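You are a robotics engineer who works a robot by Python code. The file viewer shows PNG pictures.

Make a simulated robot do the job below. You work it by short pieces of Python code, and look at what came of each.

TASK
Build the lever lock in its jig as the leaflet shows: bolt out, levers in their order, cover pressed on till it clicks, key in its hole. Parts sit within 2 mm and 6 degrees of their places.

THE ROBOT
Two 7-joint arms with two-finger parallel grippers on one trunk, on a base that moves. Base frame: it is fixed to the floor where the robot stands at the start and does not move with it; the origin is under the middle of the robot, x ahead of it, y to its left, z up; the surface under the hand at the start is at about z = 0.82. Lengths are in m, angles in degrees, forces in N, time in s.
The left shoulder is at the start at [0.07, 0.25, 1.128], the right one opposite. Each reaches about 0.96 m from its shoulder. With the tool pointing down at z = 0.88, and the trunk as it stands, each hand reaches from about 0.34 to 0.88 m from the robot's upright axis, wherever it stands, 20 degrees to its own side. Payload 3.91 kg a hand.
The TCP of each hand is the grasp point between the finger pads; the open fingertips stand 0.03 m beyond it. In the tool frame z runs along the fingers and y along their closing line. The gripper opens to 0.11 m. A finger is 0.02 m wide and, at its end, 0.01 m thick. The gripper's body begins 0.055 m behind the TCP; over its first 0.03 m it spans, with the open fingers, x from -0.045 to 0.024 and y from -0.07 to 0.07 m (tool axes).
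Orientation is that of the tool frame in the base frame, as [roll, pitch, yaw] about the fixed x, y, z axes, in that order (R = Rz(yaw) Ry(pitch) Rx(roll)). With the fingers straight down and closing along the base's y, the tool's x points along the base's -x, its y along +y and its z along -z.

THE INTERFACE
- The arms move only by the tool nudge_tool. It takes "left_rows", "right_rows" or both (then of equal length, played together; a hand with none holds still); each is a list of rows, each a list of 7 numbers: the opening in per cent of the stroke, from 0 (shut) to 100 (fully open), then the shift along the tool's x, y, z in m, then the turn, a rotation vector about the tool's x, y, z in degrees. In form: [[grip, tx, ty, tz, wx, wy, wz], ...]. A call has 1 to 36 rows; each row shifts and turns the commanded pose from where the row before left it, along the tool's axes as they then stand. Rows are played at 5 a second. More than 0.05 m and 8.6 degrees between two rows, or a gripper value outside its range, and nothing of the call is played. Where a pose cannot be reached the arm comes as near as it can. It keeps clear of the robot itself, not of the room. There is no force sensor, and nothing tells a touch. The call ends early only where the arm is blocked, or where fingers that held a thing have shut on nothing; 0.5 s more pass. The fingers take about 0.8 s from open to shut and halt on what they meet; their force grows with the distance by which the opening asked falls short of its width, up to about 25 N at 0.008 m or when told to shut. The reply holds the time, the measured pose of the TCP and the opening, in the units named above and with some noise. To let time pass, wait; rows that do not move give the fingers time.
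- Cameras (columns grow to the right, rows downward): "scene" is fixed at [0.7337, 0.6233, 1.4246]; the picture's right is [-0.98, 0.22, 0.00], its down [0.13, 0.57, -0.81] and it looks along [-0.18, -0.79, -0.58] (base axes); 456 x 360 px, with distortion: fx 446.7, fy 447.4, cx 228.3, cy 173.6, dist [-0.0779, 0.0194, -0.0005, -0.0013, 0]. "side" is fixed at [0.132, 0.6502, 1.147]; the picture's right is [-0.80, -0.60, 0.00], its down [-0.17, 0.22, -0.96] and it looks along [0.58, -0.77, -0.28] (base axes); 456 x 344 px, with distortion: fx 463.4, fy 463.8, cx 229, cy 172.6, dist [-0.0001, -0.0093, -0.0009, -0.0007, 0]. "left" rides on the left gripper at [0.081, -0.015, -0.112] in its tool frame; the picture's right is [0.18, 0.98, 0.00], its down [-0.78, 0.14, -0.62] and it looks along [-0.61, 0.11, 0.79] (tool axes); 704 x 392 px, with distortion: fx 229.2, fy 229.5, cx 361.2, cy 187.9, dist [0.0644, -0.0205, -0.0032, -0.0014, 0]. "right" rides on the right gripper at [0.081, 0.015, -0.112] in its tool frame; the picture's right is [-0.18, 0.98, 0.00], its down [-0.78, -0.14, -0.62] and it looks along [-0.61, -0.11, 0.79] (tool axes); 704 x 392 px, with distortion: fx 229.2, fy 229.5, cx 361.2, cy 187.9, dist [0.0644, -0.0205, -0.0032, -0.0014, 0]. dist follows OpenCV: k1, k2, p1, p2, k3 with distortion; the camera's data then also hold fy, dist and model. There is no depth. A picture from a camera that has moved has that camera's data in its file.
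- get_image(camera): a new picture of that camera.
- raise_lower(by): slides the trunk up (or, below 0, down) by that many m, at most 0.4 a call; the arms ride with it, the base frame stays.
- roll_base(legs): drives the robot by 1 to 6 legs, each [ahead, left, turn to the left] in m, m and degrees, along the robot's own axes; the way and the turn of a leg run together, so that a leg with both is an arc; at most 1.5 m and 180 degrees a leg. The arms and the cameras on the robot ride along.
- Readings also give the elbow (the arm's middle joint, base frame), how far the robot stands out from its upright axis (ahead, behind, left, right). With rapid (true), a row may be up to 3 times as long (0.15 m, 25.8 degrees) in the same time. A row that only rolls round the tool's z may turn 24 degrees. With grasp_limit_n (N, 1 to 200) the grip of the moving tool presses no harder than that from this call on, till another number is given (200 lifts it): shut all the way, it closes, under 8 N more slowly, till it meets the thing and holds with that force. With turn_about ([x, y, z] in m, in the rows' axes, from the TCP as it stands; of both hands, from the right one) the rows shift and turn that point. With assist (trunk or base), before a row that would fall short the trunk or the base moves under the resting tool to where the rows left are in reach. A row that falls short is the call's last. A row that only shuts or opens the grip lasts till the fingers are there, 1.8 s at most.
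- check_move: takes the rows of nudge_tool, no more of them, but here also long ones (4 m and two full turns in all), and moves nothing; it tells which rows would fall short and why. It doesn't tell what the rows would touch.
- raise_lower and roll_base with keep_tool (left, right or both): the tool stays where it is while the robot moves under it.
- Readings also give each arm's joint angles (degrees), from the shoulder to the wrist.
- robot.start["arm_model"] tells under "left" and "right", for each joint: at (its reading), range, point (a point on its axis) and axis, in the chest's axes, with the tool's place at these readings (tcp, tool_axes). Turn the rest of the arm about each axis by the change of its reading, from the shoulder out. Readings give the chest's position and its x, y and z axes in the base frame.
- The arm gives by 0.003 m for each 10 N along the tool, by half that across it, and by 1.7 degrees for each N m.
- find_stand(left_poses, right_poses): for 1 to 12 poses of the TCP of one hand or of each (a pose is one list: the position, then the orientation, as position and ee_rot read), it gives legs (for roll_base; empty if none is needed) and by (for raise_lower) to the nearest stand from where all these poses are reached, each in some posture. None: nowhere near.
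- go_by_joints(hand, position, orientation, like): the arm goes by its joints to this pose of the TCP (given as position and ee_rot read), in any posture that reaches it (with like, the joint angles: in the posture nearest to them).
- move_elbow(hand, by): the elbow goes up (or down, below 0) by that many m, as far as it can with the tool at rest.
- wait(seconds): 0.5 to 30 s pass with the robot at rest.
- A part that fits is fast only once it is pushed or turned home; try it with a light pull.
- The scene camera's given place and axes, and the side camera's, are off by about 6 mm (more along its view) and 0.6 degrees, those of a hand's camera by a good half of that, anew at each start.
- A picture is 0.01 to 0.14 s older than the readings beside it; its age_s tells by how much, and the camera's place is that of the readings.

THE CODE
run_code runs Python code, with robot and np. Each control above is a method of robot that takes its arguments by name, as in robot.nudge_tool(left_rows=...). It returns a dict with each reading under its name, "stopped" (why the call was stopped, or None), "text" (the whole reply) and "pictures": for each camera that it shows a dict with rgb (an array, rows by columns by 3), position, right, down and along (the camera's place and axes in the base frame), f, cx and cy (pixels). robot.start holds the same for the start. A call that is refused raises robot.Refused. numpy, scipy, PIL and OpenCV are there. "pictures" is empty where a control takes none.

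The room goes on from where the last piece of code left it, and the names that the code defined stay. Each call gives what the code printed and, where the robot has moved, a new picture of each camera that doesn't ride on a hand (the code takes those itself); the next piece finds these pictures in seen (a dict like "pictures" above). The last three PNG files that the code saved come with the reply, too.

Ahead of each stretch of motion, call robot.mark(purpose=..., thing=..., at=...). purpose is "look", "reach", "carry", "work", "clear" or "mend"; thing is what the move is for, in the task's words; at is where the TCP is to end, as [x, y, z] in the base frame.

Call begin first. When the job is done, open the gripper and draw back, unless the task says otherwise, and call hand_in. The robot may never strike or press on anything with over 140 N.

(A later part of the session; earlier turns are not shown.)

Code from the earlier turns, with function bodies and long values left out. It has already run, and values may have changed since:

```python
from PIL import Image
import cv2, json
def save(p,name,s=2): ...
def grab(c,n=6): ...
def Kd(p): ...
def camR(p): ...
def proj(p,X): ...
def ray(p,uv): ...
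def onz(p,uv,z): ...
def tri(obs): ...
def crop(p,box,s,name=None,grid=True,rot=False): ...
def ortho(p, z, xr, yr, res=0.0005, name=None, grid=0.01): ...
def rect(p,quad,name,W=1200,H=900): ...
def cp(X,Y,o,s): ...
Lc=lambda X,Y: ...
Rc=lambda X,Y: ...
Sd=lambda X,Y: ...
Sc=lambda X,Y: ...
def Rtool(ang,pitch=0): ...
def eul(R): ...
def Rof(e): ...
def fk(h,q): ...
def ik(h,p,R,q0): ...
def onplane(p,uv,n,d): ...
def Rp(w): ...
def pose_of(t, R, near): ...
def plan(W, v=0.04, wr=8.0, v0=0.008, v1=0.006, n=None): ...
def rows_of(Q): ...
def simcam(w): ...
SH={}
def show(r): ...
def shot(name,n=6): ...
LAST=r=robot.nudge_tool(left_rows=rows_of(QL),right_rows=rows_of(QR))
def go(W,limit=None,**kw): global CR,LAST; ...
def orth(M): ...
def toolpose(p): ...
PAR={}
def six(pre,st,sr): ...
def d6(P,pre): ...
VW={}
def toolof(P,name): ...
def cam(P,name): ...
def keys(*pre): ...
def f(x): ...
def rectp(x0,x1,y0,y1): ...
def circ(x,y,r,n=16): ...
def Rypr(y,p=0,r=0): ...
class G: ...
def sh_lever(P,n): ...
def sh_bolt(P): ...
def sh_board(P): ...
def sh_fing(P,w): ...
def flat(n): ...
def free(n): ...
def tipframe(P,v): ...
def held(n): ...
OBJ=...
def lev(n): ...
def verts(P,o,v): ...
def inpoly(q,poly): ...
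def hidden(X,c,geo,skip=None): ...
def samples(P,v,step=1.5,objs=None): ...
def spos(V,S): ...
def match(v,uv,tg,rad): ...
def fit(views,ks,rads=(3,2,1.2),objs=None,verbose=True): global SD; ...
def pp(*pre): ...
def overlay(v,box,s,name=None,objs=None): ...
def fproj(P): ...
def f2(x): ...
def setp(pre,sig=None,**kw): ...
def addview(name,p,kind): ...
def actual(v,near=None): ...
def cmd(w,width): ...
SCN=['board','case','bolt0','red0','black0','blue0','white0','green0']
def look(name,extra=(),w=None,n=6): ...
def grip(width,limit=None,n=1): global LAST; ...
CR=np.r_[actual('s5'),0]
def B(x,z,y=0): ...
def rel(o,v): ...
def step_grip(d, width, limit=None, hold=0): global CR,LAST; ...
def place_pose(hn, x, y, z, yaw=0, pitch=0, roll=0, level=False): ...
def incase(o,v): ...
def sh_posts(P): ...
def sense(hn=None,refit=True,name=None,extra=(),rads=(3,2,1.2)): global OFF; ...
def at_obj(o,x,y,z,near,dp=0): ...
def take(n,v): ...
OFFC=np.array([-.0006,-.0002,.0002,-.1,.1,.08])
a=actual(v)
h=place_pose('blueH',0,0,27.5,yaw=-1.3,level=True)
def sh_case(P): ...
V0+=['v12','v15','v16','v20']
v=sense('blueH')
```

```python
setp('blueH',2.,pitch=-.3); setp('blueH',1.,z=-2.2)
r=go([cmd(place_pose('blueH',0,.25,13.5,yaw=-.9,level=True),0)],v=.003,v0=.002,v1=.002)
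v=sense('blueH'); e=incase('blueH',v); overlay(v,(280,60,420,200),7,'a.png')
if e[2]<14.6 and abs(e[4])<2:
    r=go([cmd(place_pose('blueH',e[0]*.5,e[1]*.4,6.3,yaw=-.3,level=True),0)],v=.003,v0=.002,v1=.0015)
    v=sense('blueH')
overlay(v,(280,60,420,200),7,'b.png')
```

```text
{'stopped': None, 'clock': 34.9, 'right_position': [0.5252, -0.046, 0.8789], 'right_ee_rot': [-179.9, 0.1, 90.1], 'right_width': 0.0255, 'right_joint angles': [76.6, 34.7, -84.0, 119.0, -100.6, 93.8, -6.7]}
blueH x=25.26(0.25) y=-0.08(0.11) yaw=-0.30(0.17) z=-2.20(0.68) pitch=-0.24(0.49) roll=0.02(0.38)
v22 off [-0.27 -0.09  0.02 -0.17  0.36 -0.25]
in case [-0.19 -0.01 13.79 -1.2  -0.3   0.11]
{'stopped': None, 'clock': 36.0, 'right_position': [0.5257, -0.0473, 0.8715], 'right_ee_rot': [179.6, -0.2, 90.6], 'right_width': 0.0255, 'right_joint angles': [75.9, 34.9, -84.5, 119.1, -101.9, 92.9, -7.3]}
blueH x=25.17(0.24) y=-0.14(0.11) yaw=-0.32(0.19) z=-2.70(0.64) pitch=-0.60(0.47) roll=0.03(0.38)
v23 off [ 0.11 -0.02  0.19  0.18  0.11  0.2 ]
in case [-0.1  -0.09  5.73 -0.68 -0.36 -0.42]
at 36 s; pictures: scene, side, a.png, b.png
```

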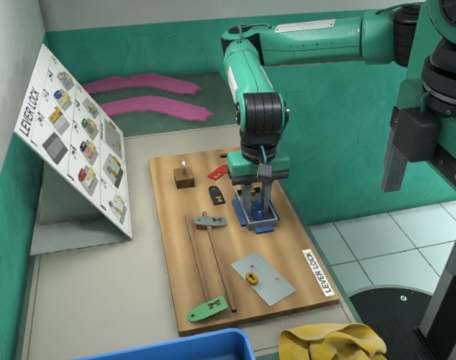

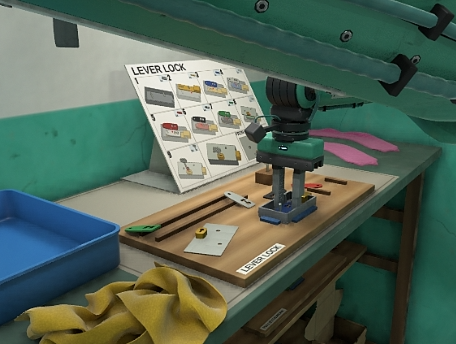

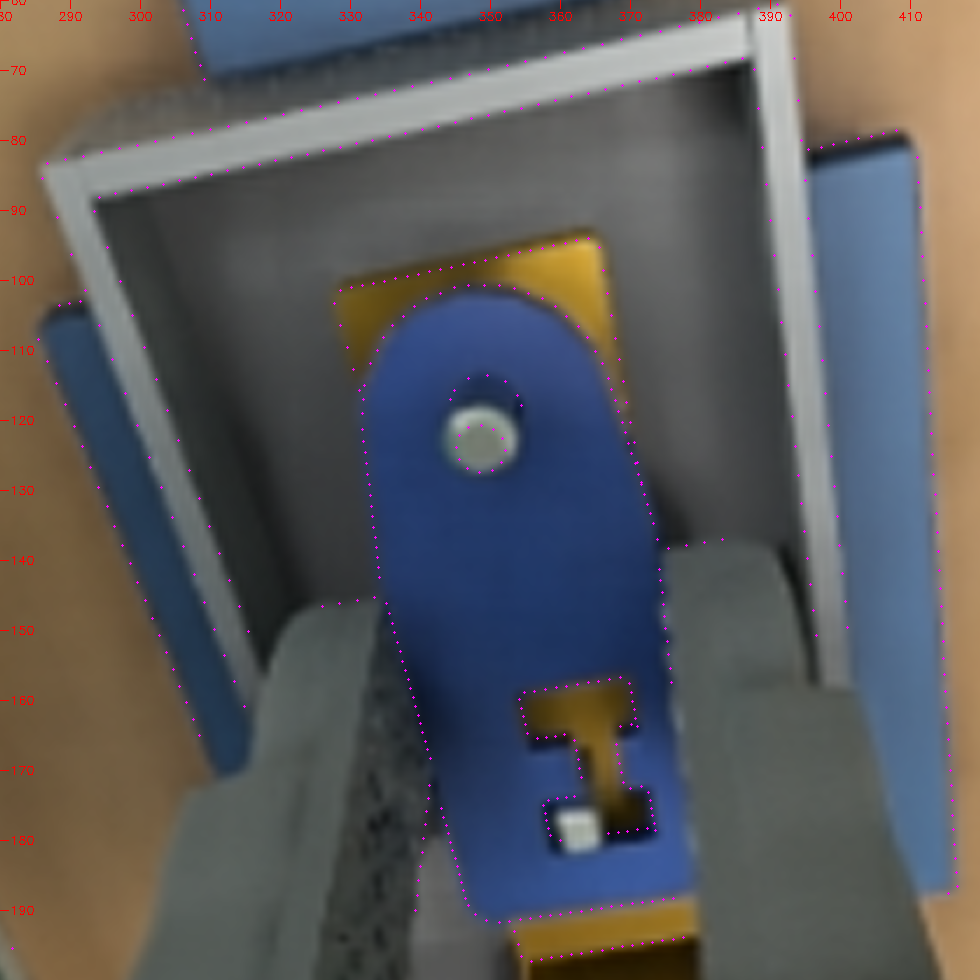

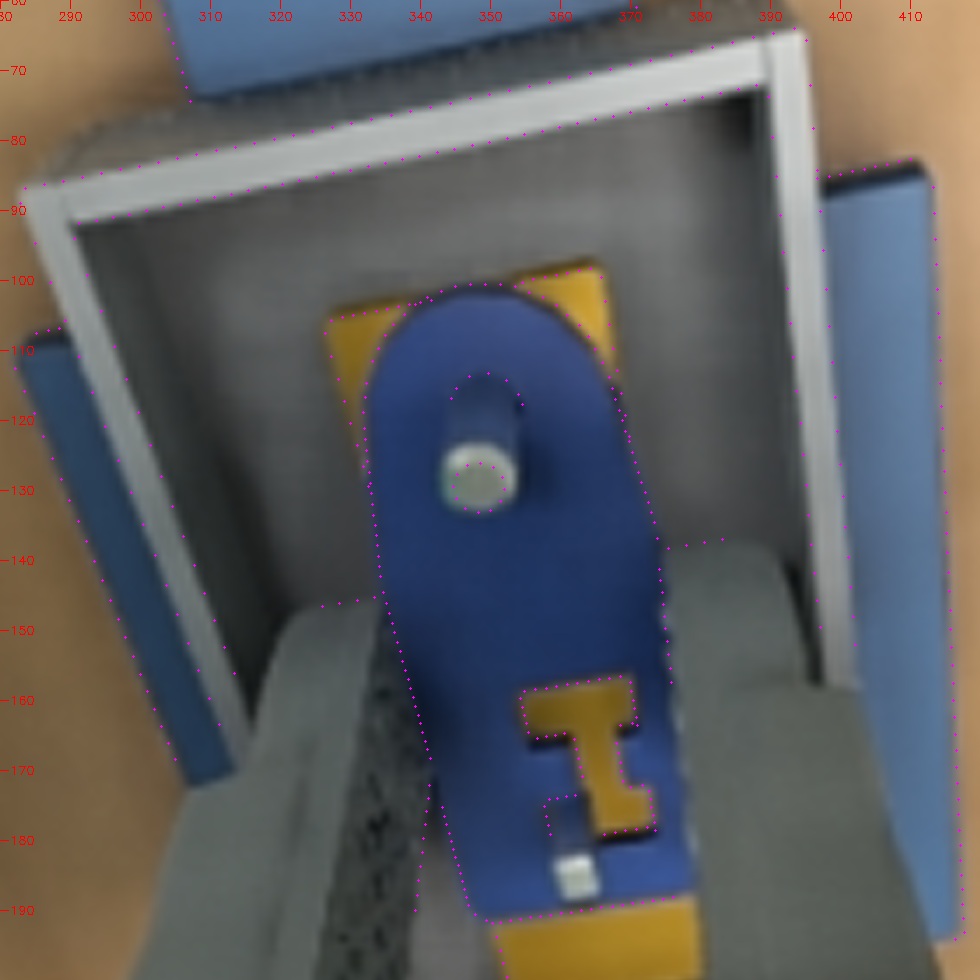

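```python
def placed(n,v,z):
    t,R=OBJ['case'][1](PAR,None); e=incase(n+'H',v)
    setp(n+'2',.5,x=t[0],y=t[1],z=t[2]+z,yaw=PAR['case.yaw']+e[3]); setp(n+'2',.2,pitch=0,roll=0); OBJ[n+'2']=(lev(n),free(n+'2')); SCN.append(n+'2')
a=actual(v); up=a.copy(); up[2]+=.028
robot.mark(purpose='clear',thing='blue lever',at=list(map(float,up[:3])))
grip(.0293); placed('blue',v,5.9)
OFF=np.array([-.0002,-.0001,0,-.05,.15,0.0])
hb=at_obj('white0',-26,0,12,0); hb[5]=0; print(hb)
robot.mark(purpose='reach',thing='white lever',at=list(map(float,hb[:3])))
r=go([cmd(up,.0293),cmd([a[0]+.025,a[1]+.004,.912,65,3,0],.033),cmd([hb[0]-.015,hb[1]-.002,.905,14,11,0],.036),cmd(hb,.036)],v0=.005,v=.03)
v=sense(); print(rel('white0',v)); save(SH[v],'a.png'); overlay(v,(240,40,460,220),6,'b.png')
```

```text
{'stopped': None, 'clock': 36.8, 'right_position': [0.5259, -0.0477, 0.8718], 'right_ee_rot': [179.6, -0.3, 90.5], 'right_width': 0.0294, 'right_joint angles': [76.0, 34.9, -84.5, 119.1, -101.8, 93.0, -7.4]}
[ 0.61025 -0.03093  0.88222  0.68185 13.53007  0.     ]
{'stopped': None, 'clock': 40.4, 'right_position': [0.6104, -0.0297, 0.8817], 'right_ee_rot': [179.8, -13.8, 0.7], 'right_width': 0.0356, 'right_joint angles': [73.5, 30.6, -79.6, 111.2, -116.4, 93.8, 76.5]}
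v24 off [-0.58  0.79  0.22 -0.05 -0.06  0.26]
[-25.59  -0.88  13.3   -0.     0.21   0.02]
at 40 s; pictures: scene, side, a.png, b.png
```

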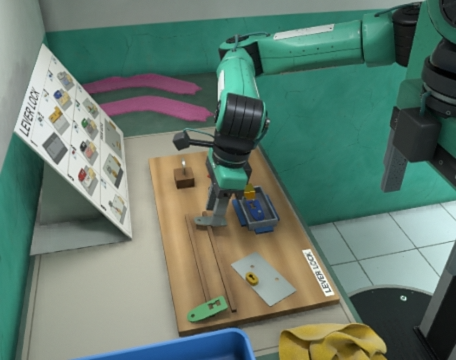

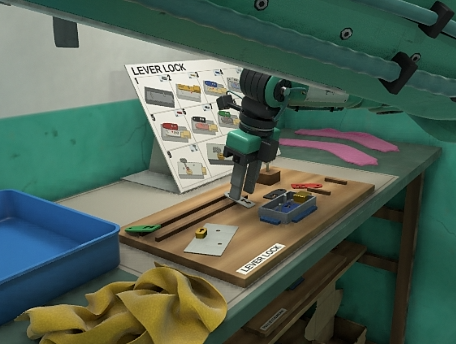

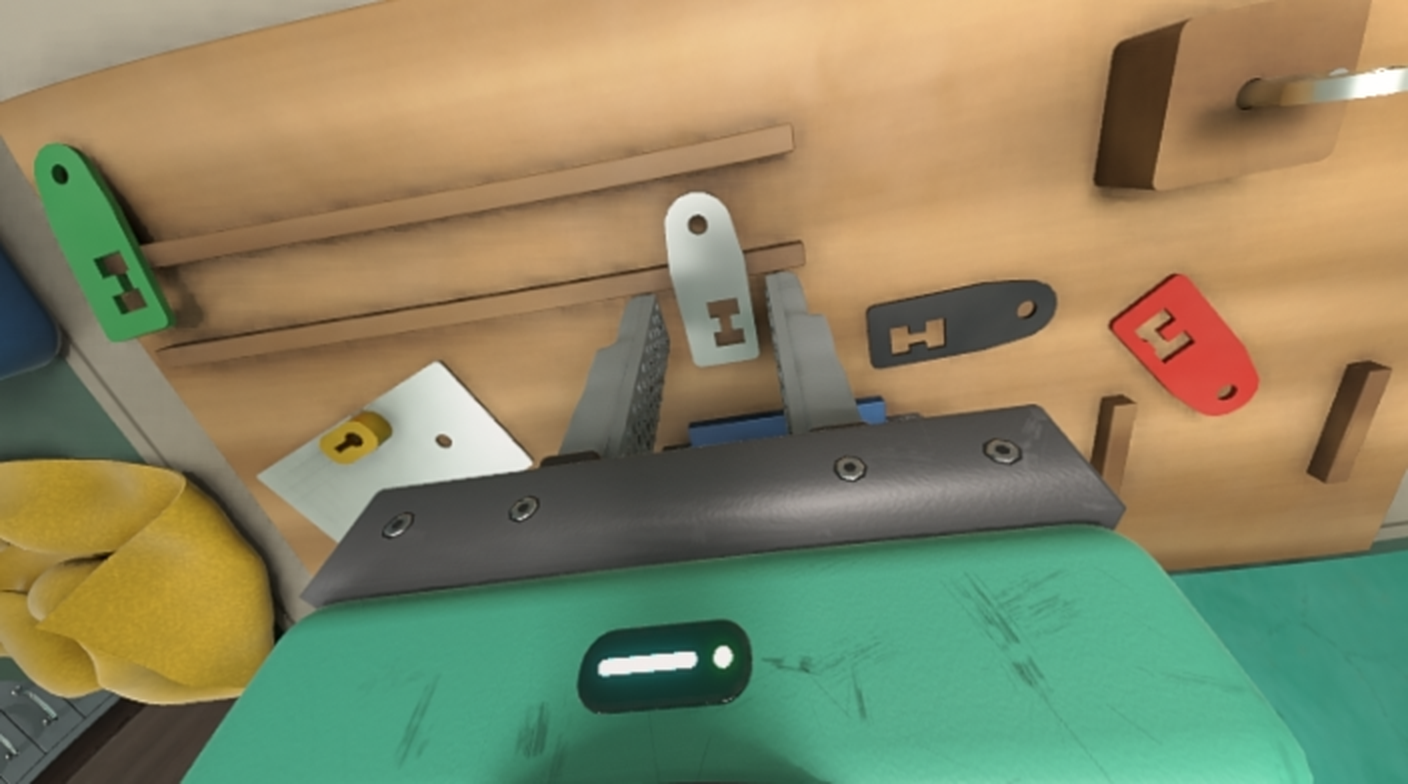

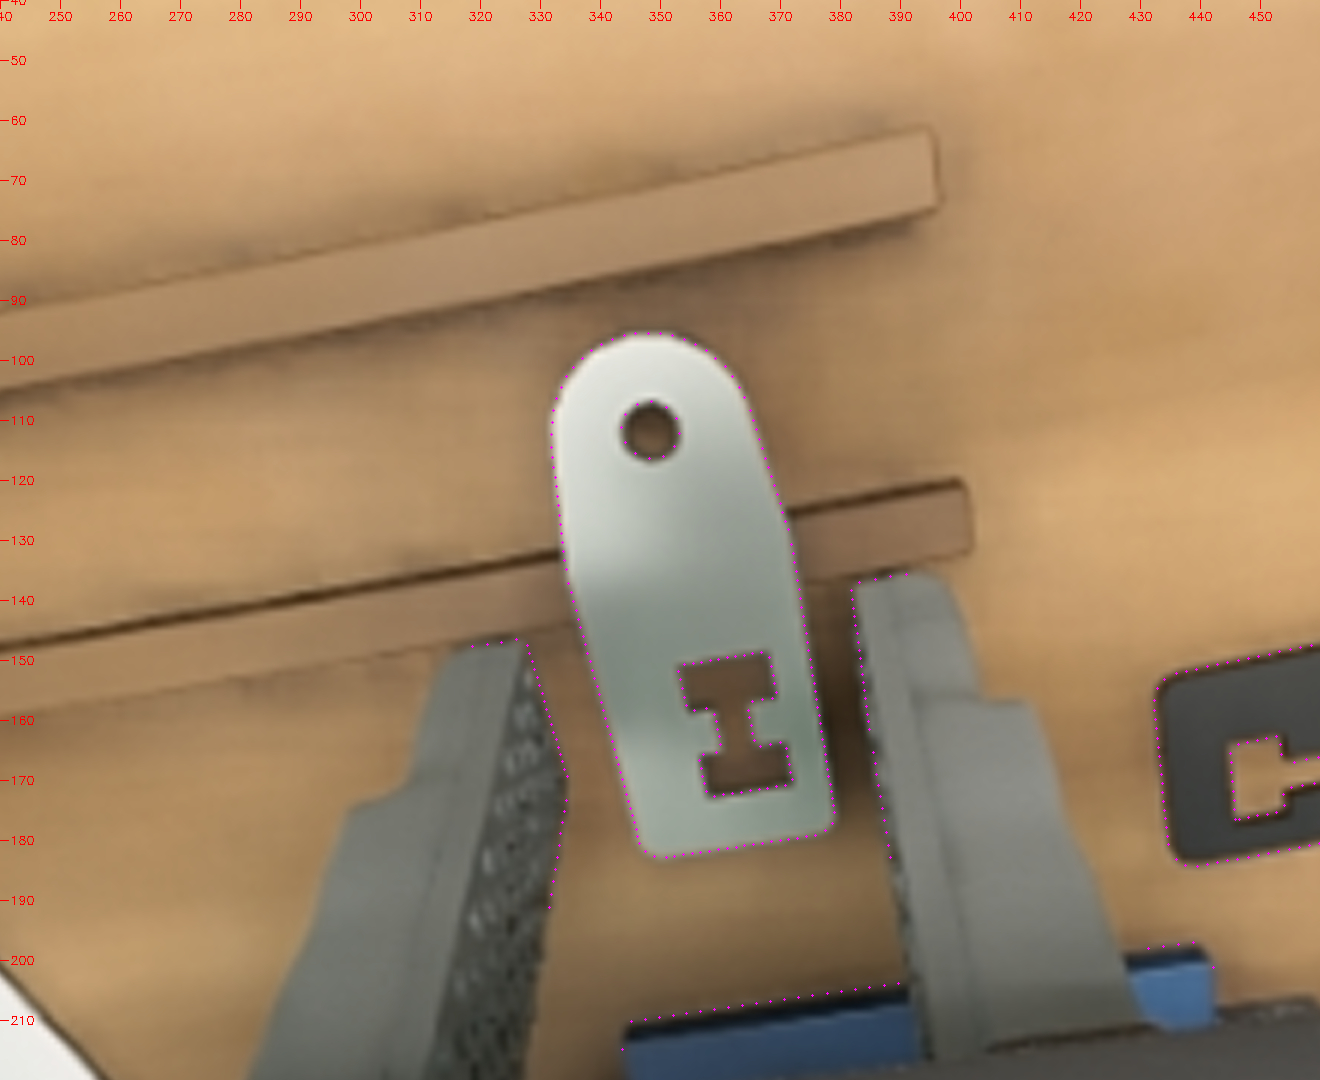

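```python
V0+=['v24']
fit(V0,list(PAR),rads=(1.5,1.2)); pp('he','z','white0','green0','red0','black0'); print(rel('white0',v)); OFF=CR[:6]-actual(v)
TIP=1.9
g=at_obj('white0',-26.5,0,-.9,0); g[5]=0
robot.mark(purpose='reach',thing='white lever',at=list(map(float,g[:3])))
r=go([cmd(g,.032)],v=.006,v0=.004,v1=.0015)
v=sense(); e=rel('white0',v); print(e); overlay(v,(280,60,420,200),7,'b.png'); overlay('v24',(0,50,200,200),6,'a.png')
```

```text
n 15122 median|r| 0.095
he x=-4.44(0.13) y=1.49(0.11) z=4.39(0.16) a=-0.07(0.04) b=-0.15(0.04) c=-0.19(0.04)
z b=832.38(0.23)
white0 x=645.54(0.19) y=-30.41(0.20) z=846.05(0.24) yaw=0.73(0.07) pitch=13.67(0.13) roll=-0.21(0.29)
green0 x=690.37(0.33) y=179.02(0.35) z=835.12(0.27) yaw=6.95(0.23) pitch=-14.88(0.13) roll=1.06(0.29)
red0 x=549.06(0.18) y=-217.16(0.20) yaw=220.08(0.07)
black0 x=594.50(0.16) y=-142.50(0.18) yaw=-86.85(0.08)
[-25.65  -0.83  13.17  -0.06   0.1   -0.04]
{'stopped': None, 'clock': 41.6, 'right_position': [0.6125, -0.0293, 0.8717], 'right_ee_rot': [-179.9, -13.8, 0.7], 'right_width': 0.0324, 'right_joint angles': [72.5, 30.6, -80.1, 110.5, -117.5, 92.5, 76.2]}
v25 off [-0.79  0.26 -0.27  0.15 -0.13  0.03]
[-25.88   0.41   1.44  -0.18   0.04   0.37]
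at 42 s; pictures: scene, side, b.png, a.png
```

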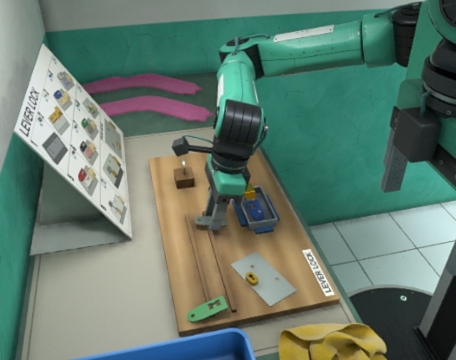

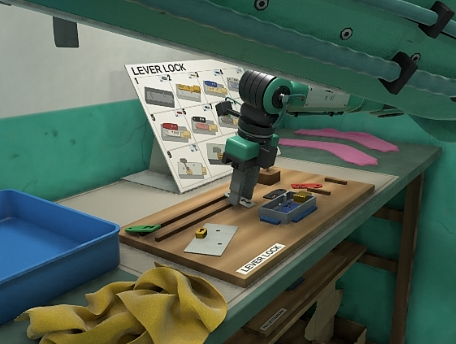

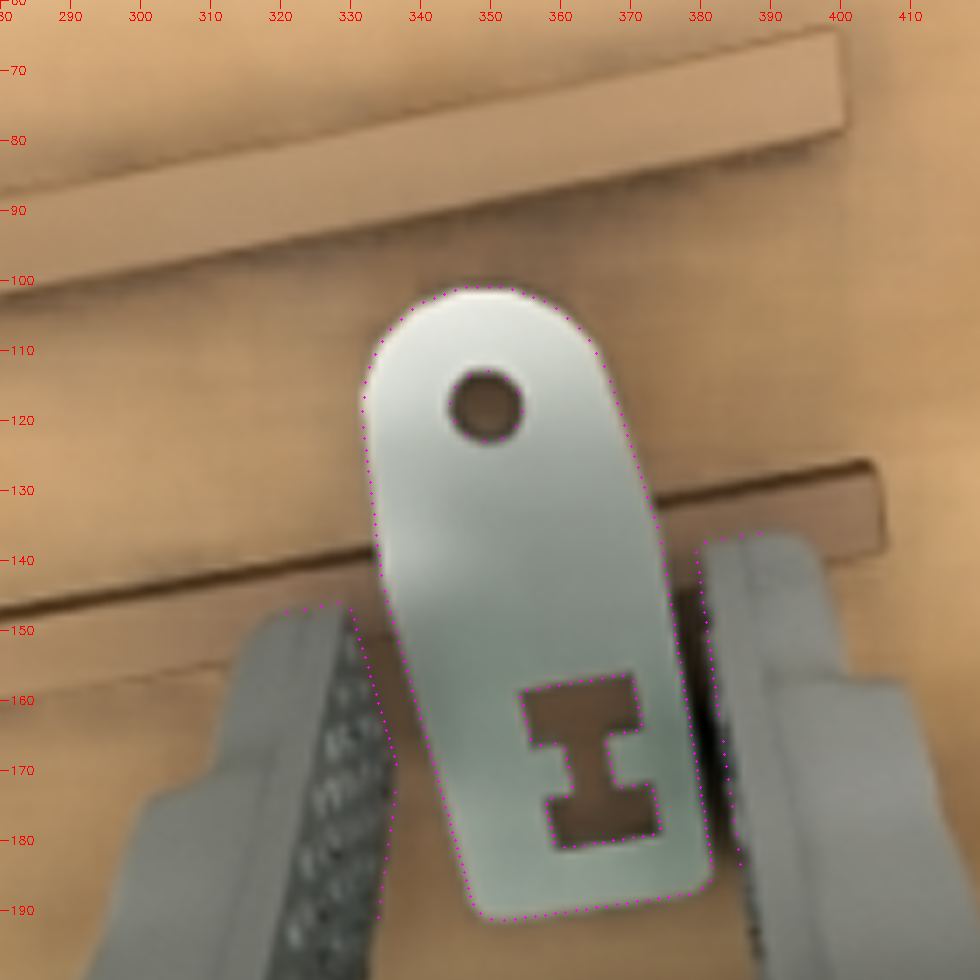

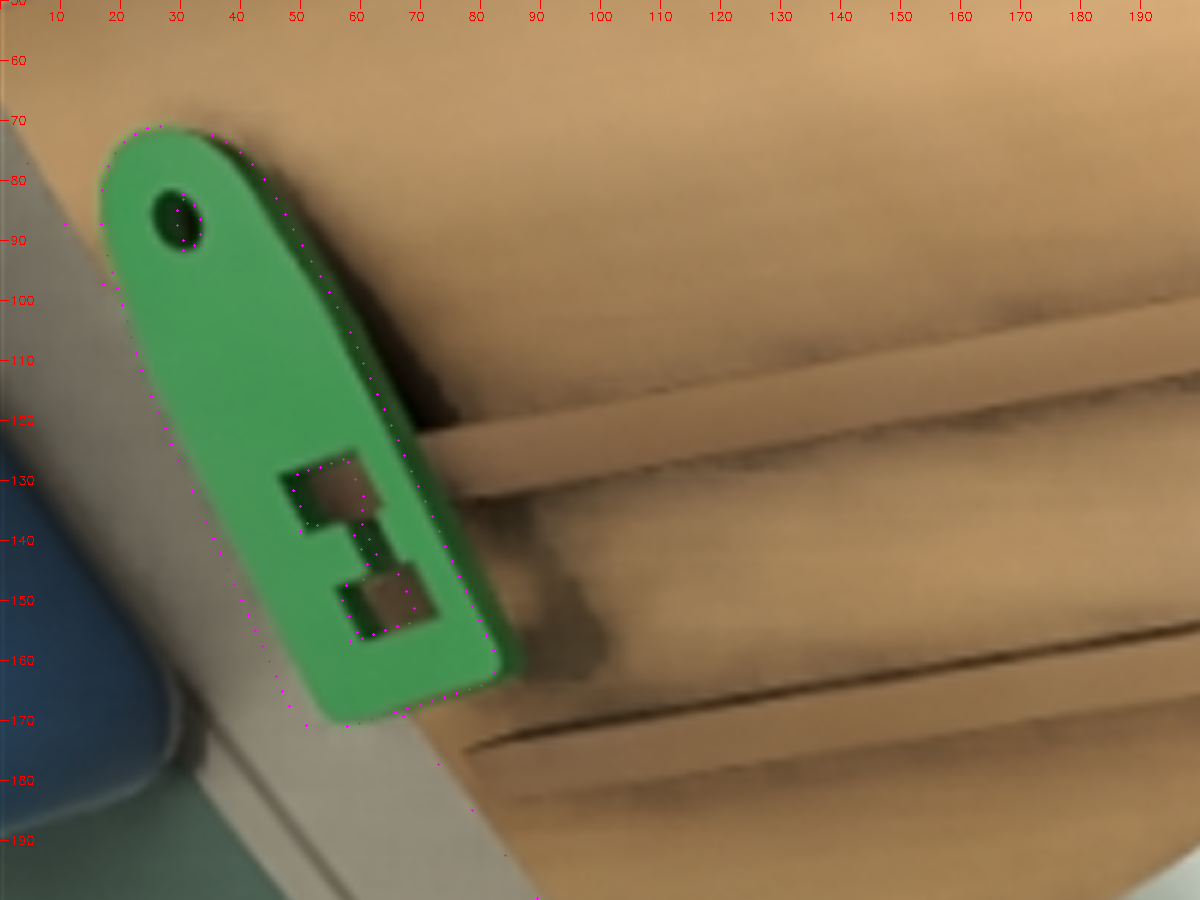

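```python
VW['v24']['objs'].remove('green0')
r=grip(0,n=2); take('white',v); setp('whiteH',1.5,pitch=PAR['whiteH.pitch'])
v=sense('whiteH'); overlay(v,(280,60,420,200),6,'a.png')
if .0245<r['right_width']<.027 and abs(PAR['whiteH.pitch'])<1.5:
    a=actual(v); h=place_pose('whiteH',0,0,28,yaw=-1.1,level=True); OFF=np.array([-.0003,-.0003,.0003,-.1,.28,0.])
    robot.mark(purpose='carry',thing='white lever',at=list(map(float,h[:3])))
    r=go([cmd([a[0]-.004,a[1],a[2]+.018,a[3]+1,13,0],0),cmd([a[0]-.03,a[1]-.005,.91,30,7,0],0),cmd([h[0]+.012,h[1]+.002,.908,h[3]-12,.5,0],0),cmd(h,0)],v=.025,v0=.002,v1=.003)
    v=sense('whiteH'); fit([v],keys('blue2'),objs=['blue2']); print(incase('blue2',v))
    overlay(v,(280,60,420,200),8,'b.png')
```

```text
{'stopped': None, 'clock': 42.4, 'right_position': [0.6123, -0.0293, 0.8718], 'right_ee_rot': [-179.8, -13.6, 0.8], 'right_width': 0.0255, 'right_joint angles': [72.5, 30.5, -80.1, 110.5, -117.4, 92.6, 76.2]}
whiteH x=25.98(0.13) y=0.03(0.07) yaw=0.09(0.12) z=-1.46(0.34) pitch=-0.22(0.27) roll=-0.32(0.36)
v26 off [-0.58  0.14 -0.77  0.15 -0.08  0.  ]
in case [ -10.23 -119.79   14.15  -90.18   13.44   -0.11]
{'stopped': None, 'clock': 46.2, 'right_position': [0.5245, -0.0461, 0.8912], 'right_ee_rot': [-180.0, -0.2, 89.7], 'right_width': 0.0255, 'right_joint angles': [76.8, 34.7, -82.3, 119.4, -99.6, 95.1, -6.3]}
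whiteH x=26.16(0.13) y=-0.04(0.07) yaw=0.10(0.13) z=-1.42(0.34) pitch=-0.64(0.27) roll=-0.37(0.37)
v27 off [ 0.12 -0.75  0.64 -0.07  0.13  0.05]
in case [ 0.71  0.3  27.77 -1.12 -0.49 -0.42]
n 61 median|r| 0.163
[-0.19 -0.18  5.95 -0.74 -0.05  0.01]
at 46 s; pictures: scene, side, a.png, b.png
```

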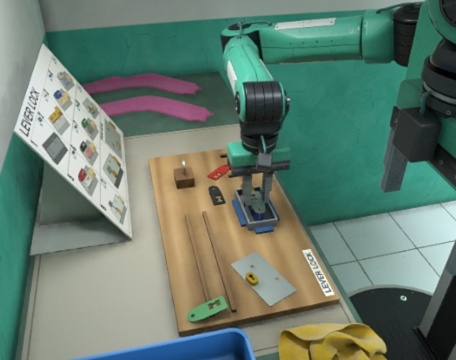

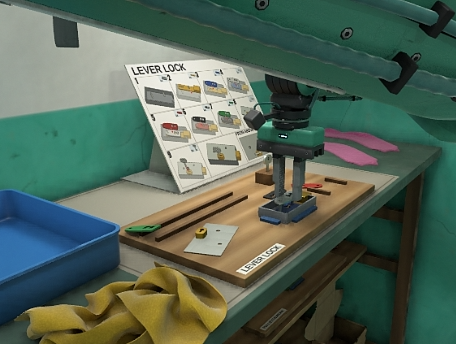

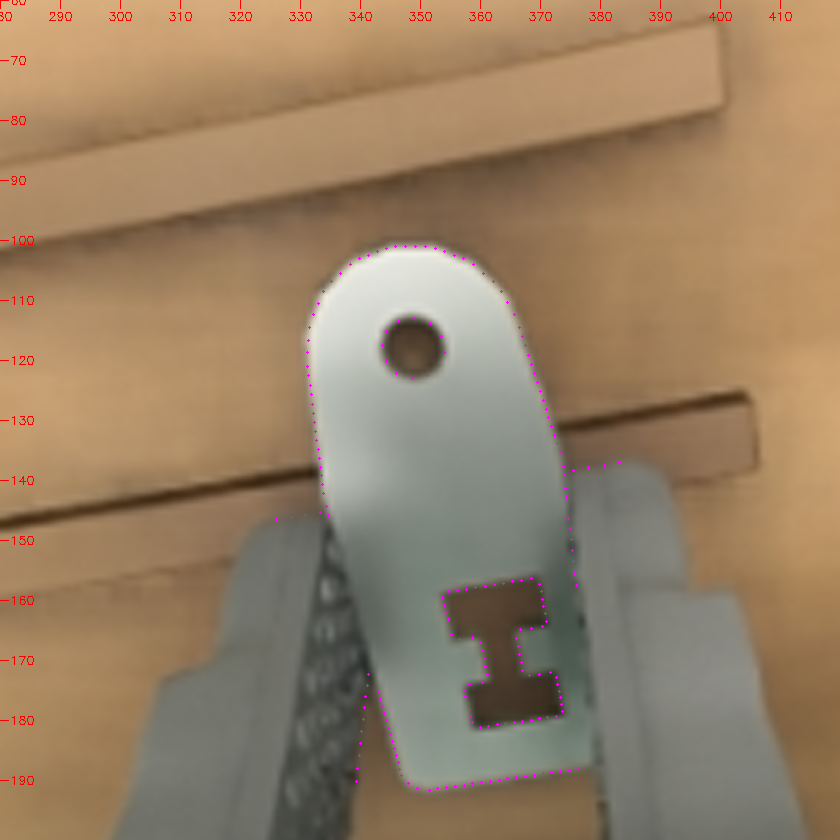

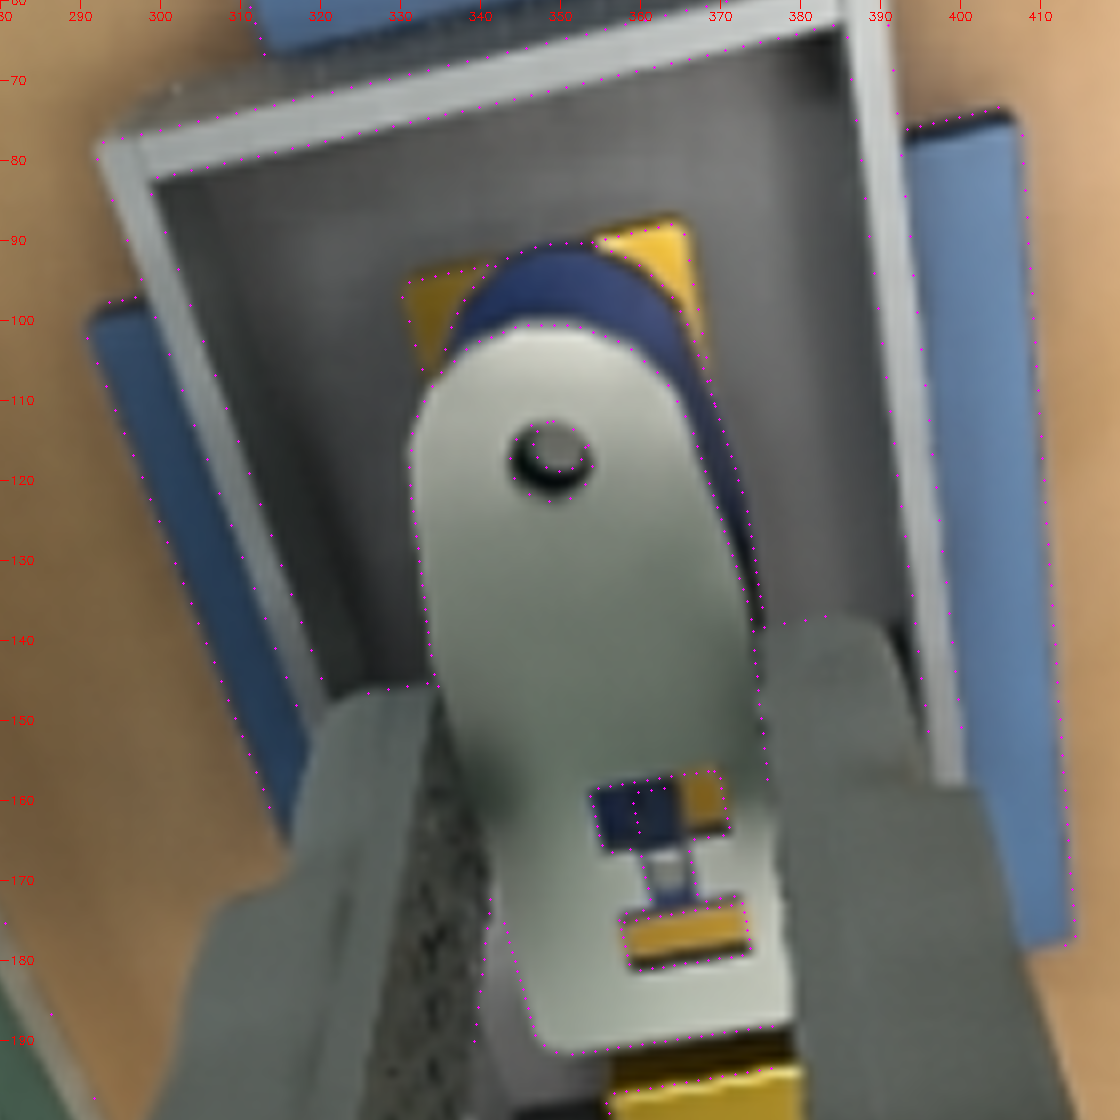

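```python
def insert(n,z):
    global v
    hn=n+'H'; e=incase(hn,v)
    robot.mark(purpose='carry',thing=n+' lever',at=list(map(float,place_pose(hn,0,0,z,level=True)[:3])))
    x,y=.1+(e[0]-.1)*.2,e[1]*.15
    go([cmd(place_pose(hn,x,y,min(25.8,e[2]-.5),yaw=-1.1,level=True),0),cmd(place_pose(hn,x,y,20.5,yaw=-1.1,level=True),0)],v=.002,v0=.0012,v1=.0015)
    p0=PAR[hn+'.pitch']; setp(hn,2.,pitch=p0); setp(hn,.7,z=PAR[hn+'.z'])
    v=sense(hn); e=incase(hn,v); overlay(v,(280,60,420,200),6,'a.png')
    if e[2]<21.5 and abs(PAR[hn+'.pitch']-p0)<1.2 and np.hypot(e[0],e[1])<.9:
        go([cmd(place_pose(hn,e[0]*.4,e[1]*.3,17,yaw=-1.0,level=True),0),cmd(place_pose(hn,e[0]*.4,e[1]*.3,z+.5,yaw=-.5,level=True),0)],v=.003,v0=.002,v1=.0015)
        v=sense(hn); overlay(v,(280,60,420,200),6,'b.png')
insert('white',8.3)
```

```text
{'stopped': None, 'clock': 47.2, 'right_position': [0.5262, -0.0475, 0.8857], 'right_ee_rot': [-180.0, -0.3, 89.7], 'right_width': 0.0255, 'right_joint angles': [76.2, 34.9, -82.7, 119.2, -100.3, 94.6, -6.6]}
whiteH x=26.08(0.17) y=-0.01(0.08) yaw=0.17(0.13) z=-1.52(0.47) pitch=-0.91(0.37) roll=-0.34(0.37)
v28 off [-0.45 -0.21  0.03 -0.03 -0.1   0.04]
in case [-0.27 -0.5  21.12 -1.06 -0.68 -0.32]
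{'stopped': None, 'clock': 48.4, 'right_position': [0.5262, -0.0475, 0.8737], 'right_ee_rot': [-179.8, 0.2, 90.1], 'right_width': 0.0257, 'right_joint angles': [75.4, 34.6, -83.6, 118.8, -101.5, 94.2, -7.1]}
whiteH x=26.00(0.17) y=0.02(0.08) yaw=0.05(0.13) z=-1.38(0.47) pitch=-0.10(0.35) roll=-0.36(0.36)
v29 off [ 0.   -0.22 -0.15  0.06  0.15 -0.14]
in case [-0.31  0.39  9.   -0.71 -0.35 -0.18]
at 48 s; pictures: scene, side, a.png, b.png
```

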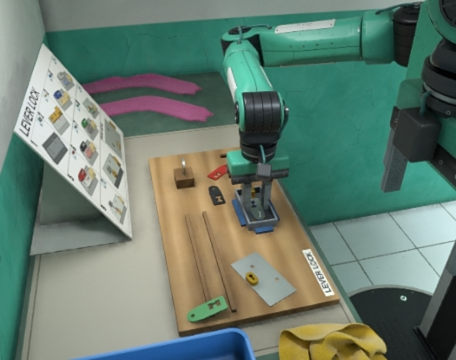

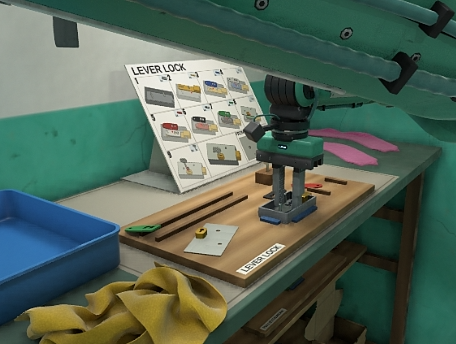

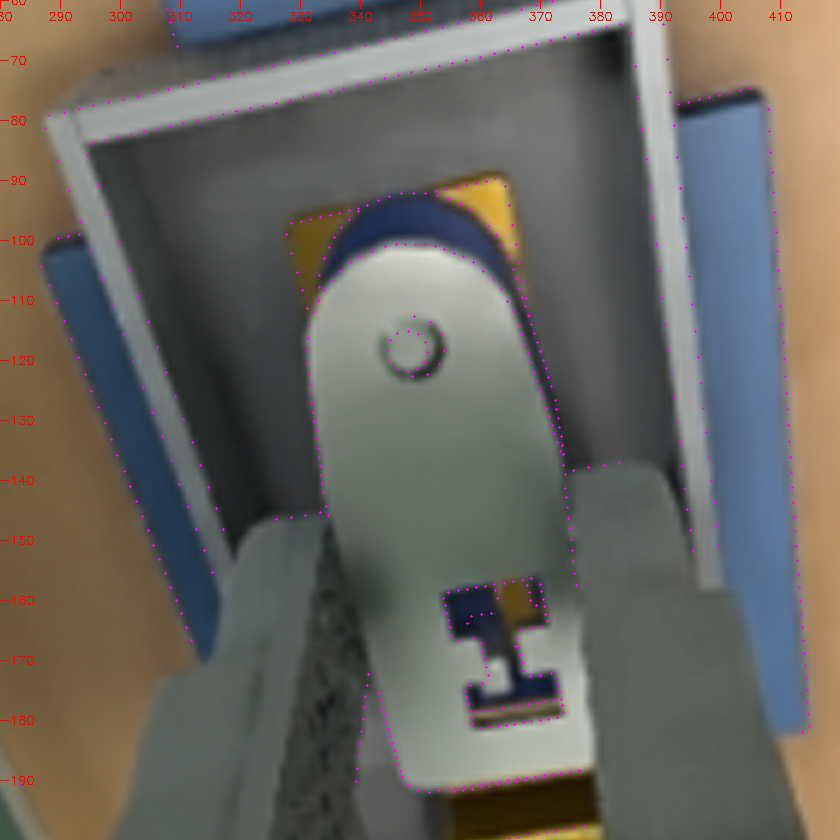

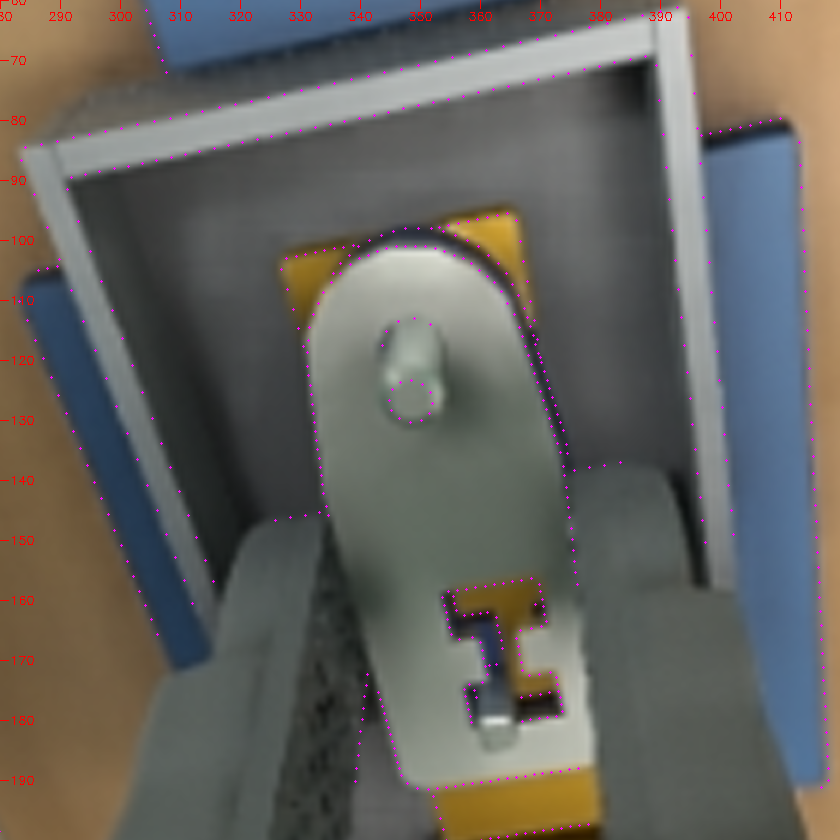

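```python
t,R=OBJ['red0'][1](PAR,None)
ims=[ortho(cam(PAR,k),(PAR['z.b']+8)/1000,(0.52,0.60),(-0.235,-0.155),0.00016,None,0.01) for k in('s2','s3','v24')]
for im in ims:
    for poly in(rectp(-36,-16,-24,-14),rectp(-36,-16,14,24),sh_lever(PAR,'red')[0][0][0]):
        X=np.c_[poly,np.zeros(len(poly))]@R.T+t
        cv2.polylines(im,[np.int32(np.c_[(-155-X[:,1])/.16,(600-X[:,0])/.16])],True,(255,0,255),1)
Image.fromarray(np.hstack(ims)).save('a.png')
a=actual(v); up=a.copy(); up[2]+=.026
hb=at_obj('red0',-26,3,12,220)
Wp=[cmd(up,.0293),cmd([a[0]+.008,a[1]-.035,.92,120,0,0],.031),cmd([hb[0]-.005,hb[1]+.018,.91,205,0,0],.033),cmd(hb,.033)]
Q=plan([CR]+Wp,v0=.005,v=.03); print(len(Q),robot.check_move(right_rows=rows_of(Q))['text']); print(LAST['text'])
```

```text
22 every row is in reach
clock: 48.4
left_position: [0.4799, 0.351, 1.1657]
left_ee_rot: [-180.0, -0.1, 179.9]
left_width: 0.11
left_joint angles: [120.3, 63.5, -86.0, 120.3, -61.6, 109.1, -117.9]
left_elbow: [0.3001, 0.6491, 1.2288]
right_position: [0.5262, -0.0475, 0.8737]
right_ee_rot: [-179.8, 0.2, 90.1]
right_width: 0.0257
right_joint angles: [75.4, 34.6, -83.6, 118.8, -101.5, 94.2, -7.1]
right_elbow: [0.4597, -0.4112, 1.043]
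right joints allow a turn about the tool's z of: [180.0, -160.0]
trunk travel left (down, up): [-0.562, 0.378]
robot x, y, heading: [0.058, 0.0517, -0.1]
stands out: [0.523, 0.29, 0.674, 0.531]
chest position: [0.0641, 0.0501, 1.1265]
chest axes: [[1.0, -0.0017, -0.0034], [0.0017, 1.0, -0.0008], [0.0034, 0.0008, 1.0]]
at 48 s; pictures: scene, side, a.png
```

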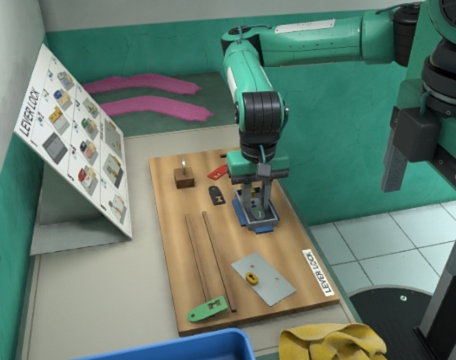

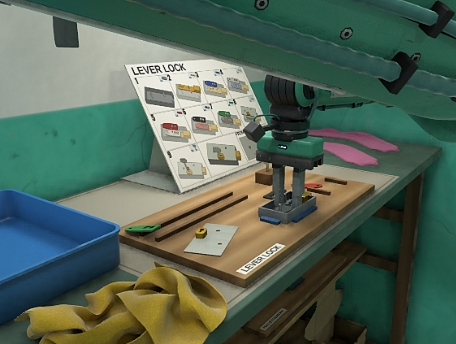

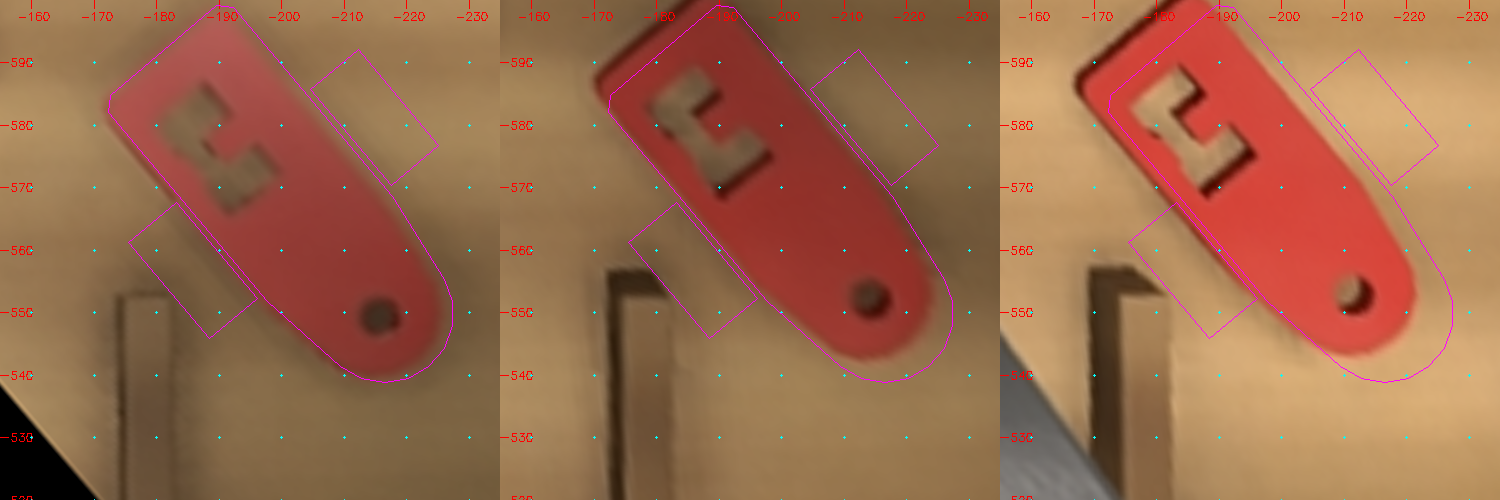

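```python
robot.mark(purpose='clear',thing='white lever',at=list(map(float,up[:3])))
grip(.0293); placed('white',v,8.2)
OFF=np.array([-.0002,-.0001,0.0002,-.05,.15,0.0])
hb=at_obj('red0',-39.5,0,13,220)
robot.mark(purpose='reach',thing='red lever',at=list(map(float,hb[:3])))
r=go([cmd(up,.0293),cmd([a[0]+.008,a[1]-.035,.92,120,0,0],.0293),cmd([hb[0]-.005,hb[1]+.018,.91,205,0,0],.033),cmd(hb,.033)],v0=.005,v=.03)
v=sense(); print(rel('red0',v)); save(SH[v],'a.png'); overlay(v,(240,40,460,220),6,'b.png')
```

```text
{'stopped': None, 'clock': 49.0, 'right_position': [0.5254, -0.0478, 0.8723], 'right_ee_rot': [-179.7, 0.2, 90.1], 'right_width': 0.0296, 'right_joint angles': [75.3, 34.7, -83.7, 118.8, -101.6, 94.1, -7.1]}
{'stopped': None, 'clock': 53.6, 'right_position': [0.5797, -0.1922, 0.8782], 'right_ee_rot': [180.0, -0.3, -139.7], 'right_width': 0.0325, 'right_joint angles': [78.7, 52.7, -84.8, 114.3, -97.9, 89.4, -159.0]}
v30 off [-0.7   1.61  0.65  0.01 -0.22  0.13]
[-38.59   1.56  14.45  -0.06   0.37  -0.13]
at 54 s; pictures: scene, side, a.png, b.png
```

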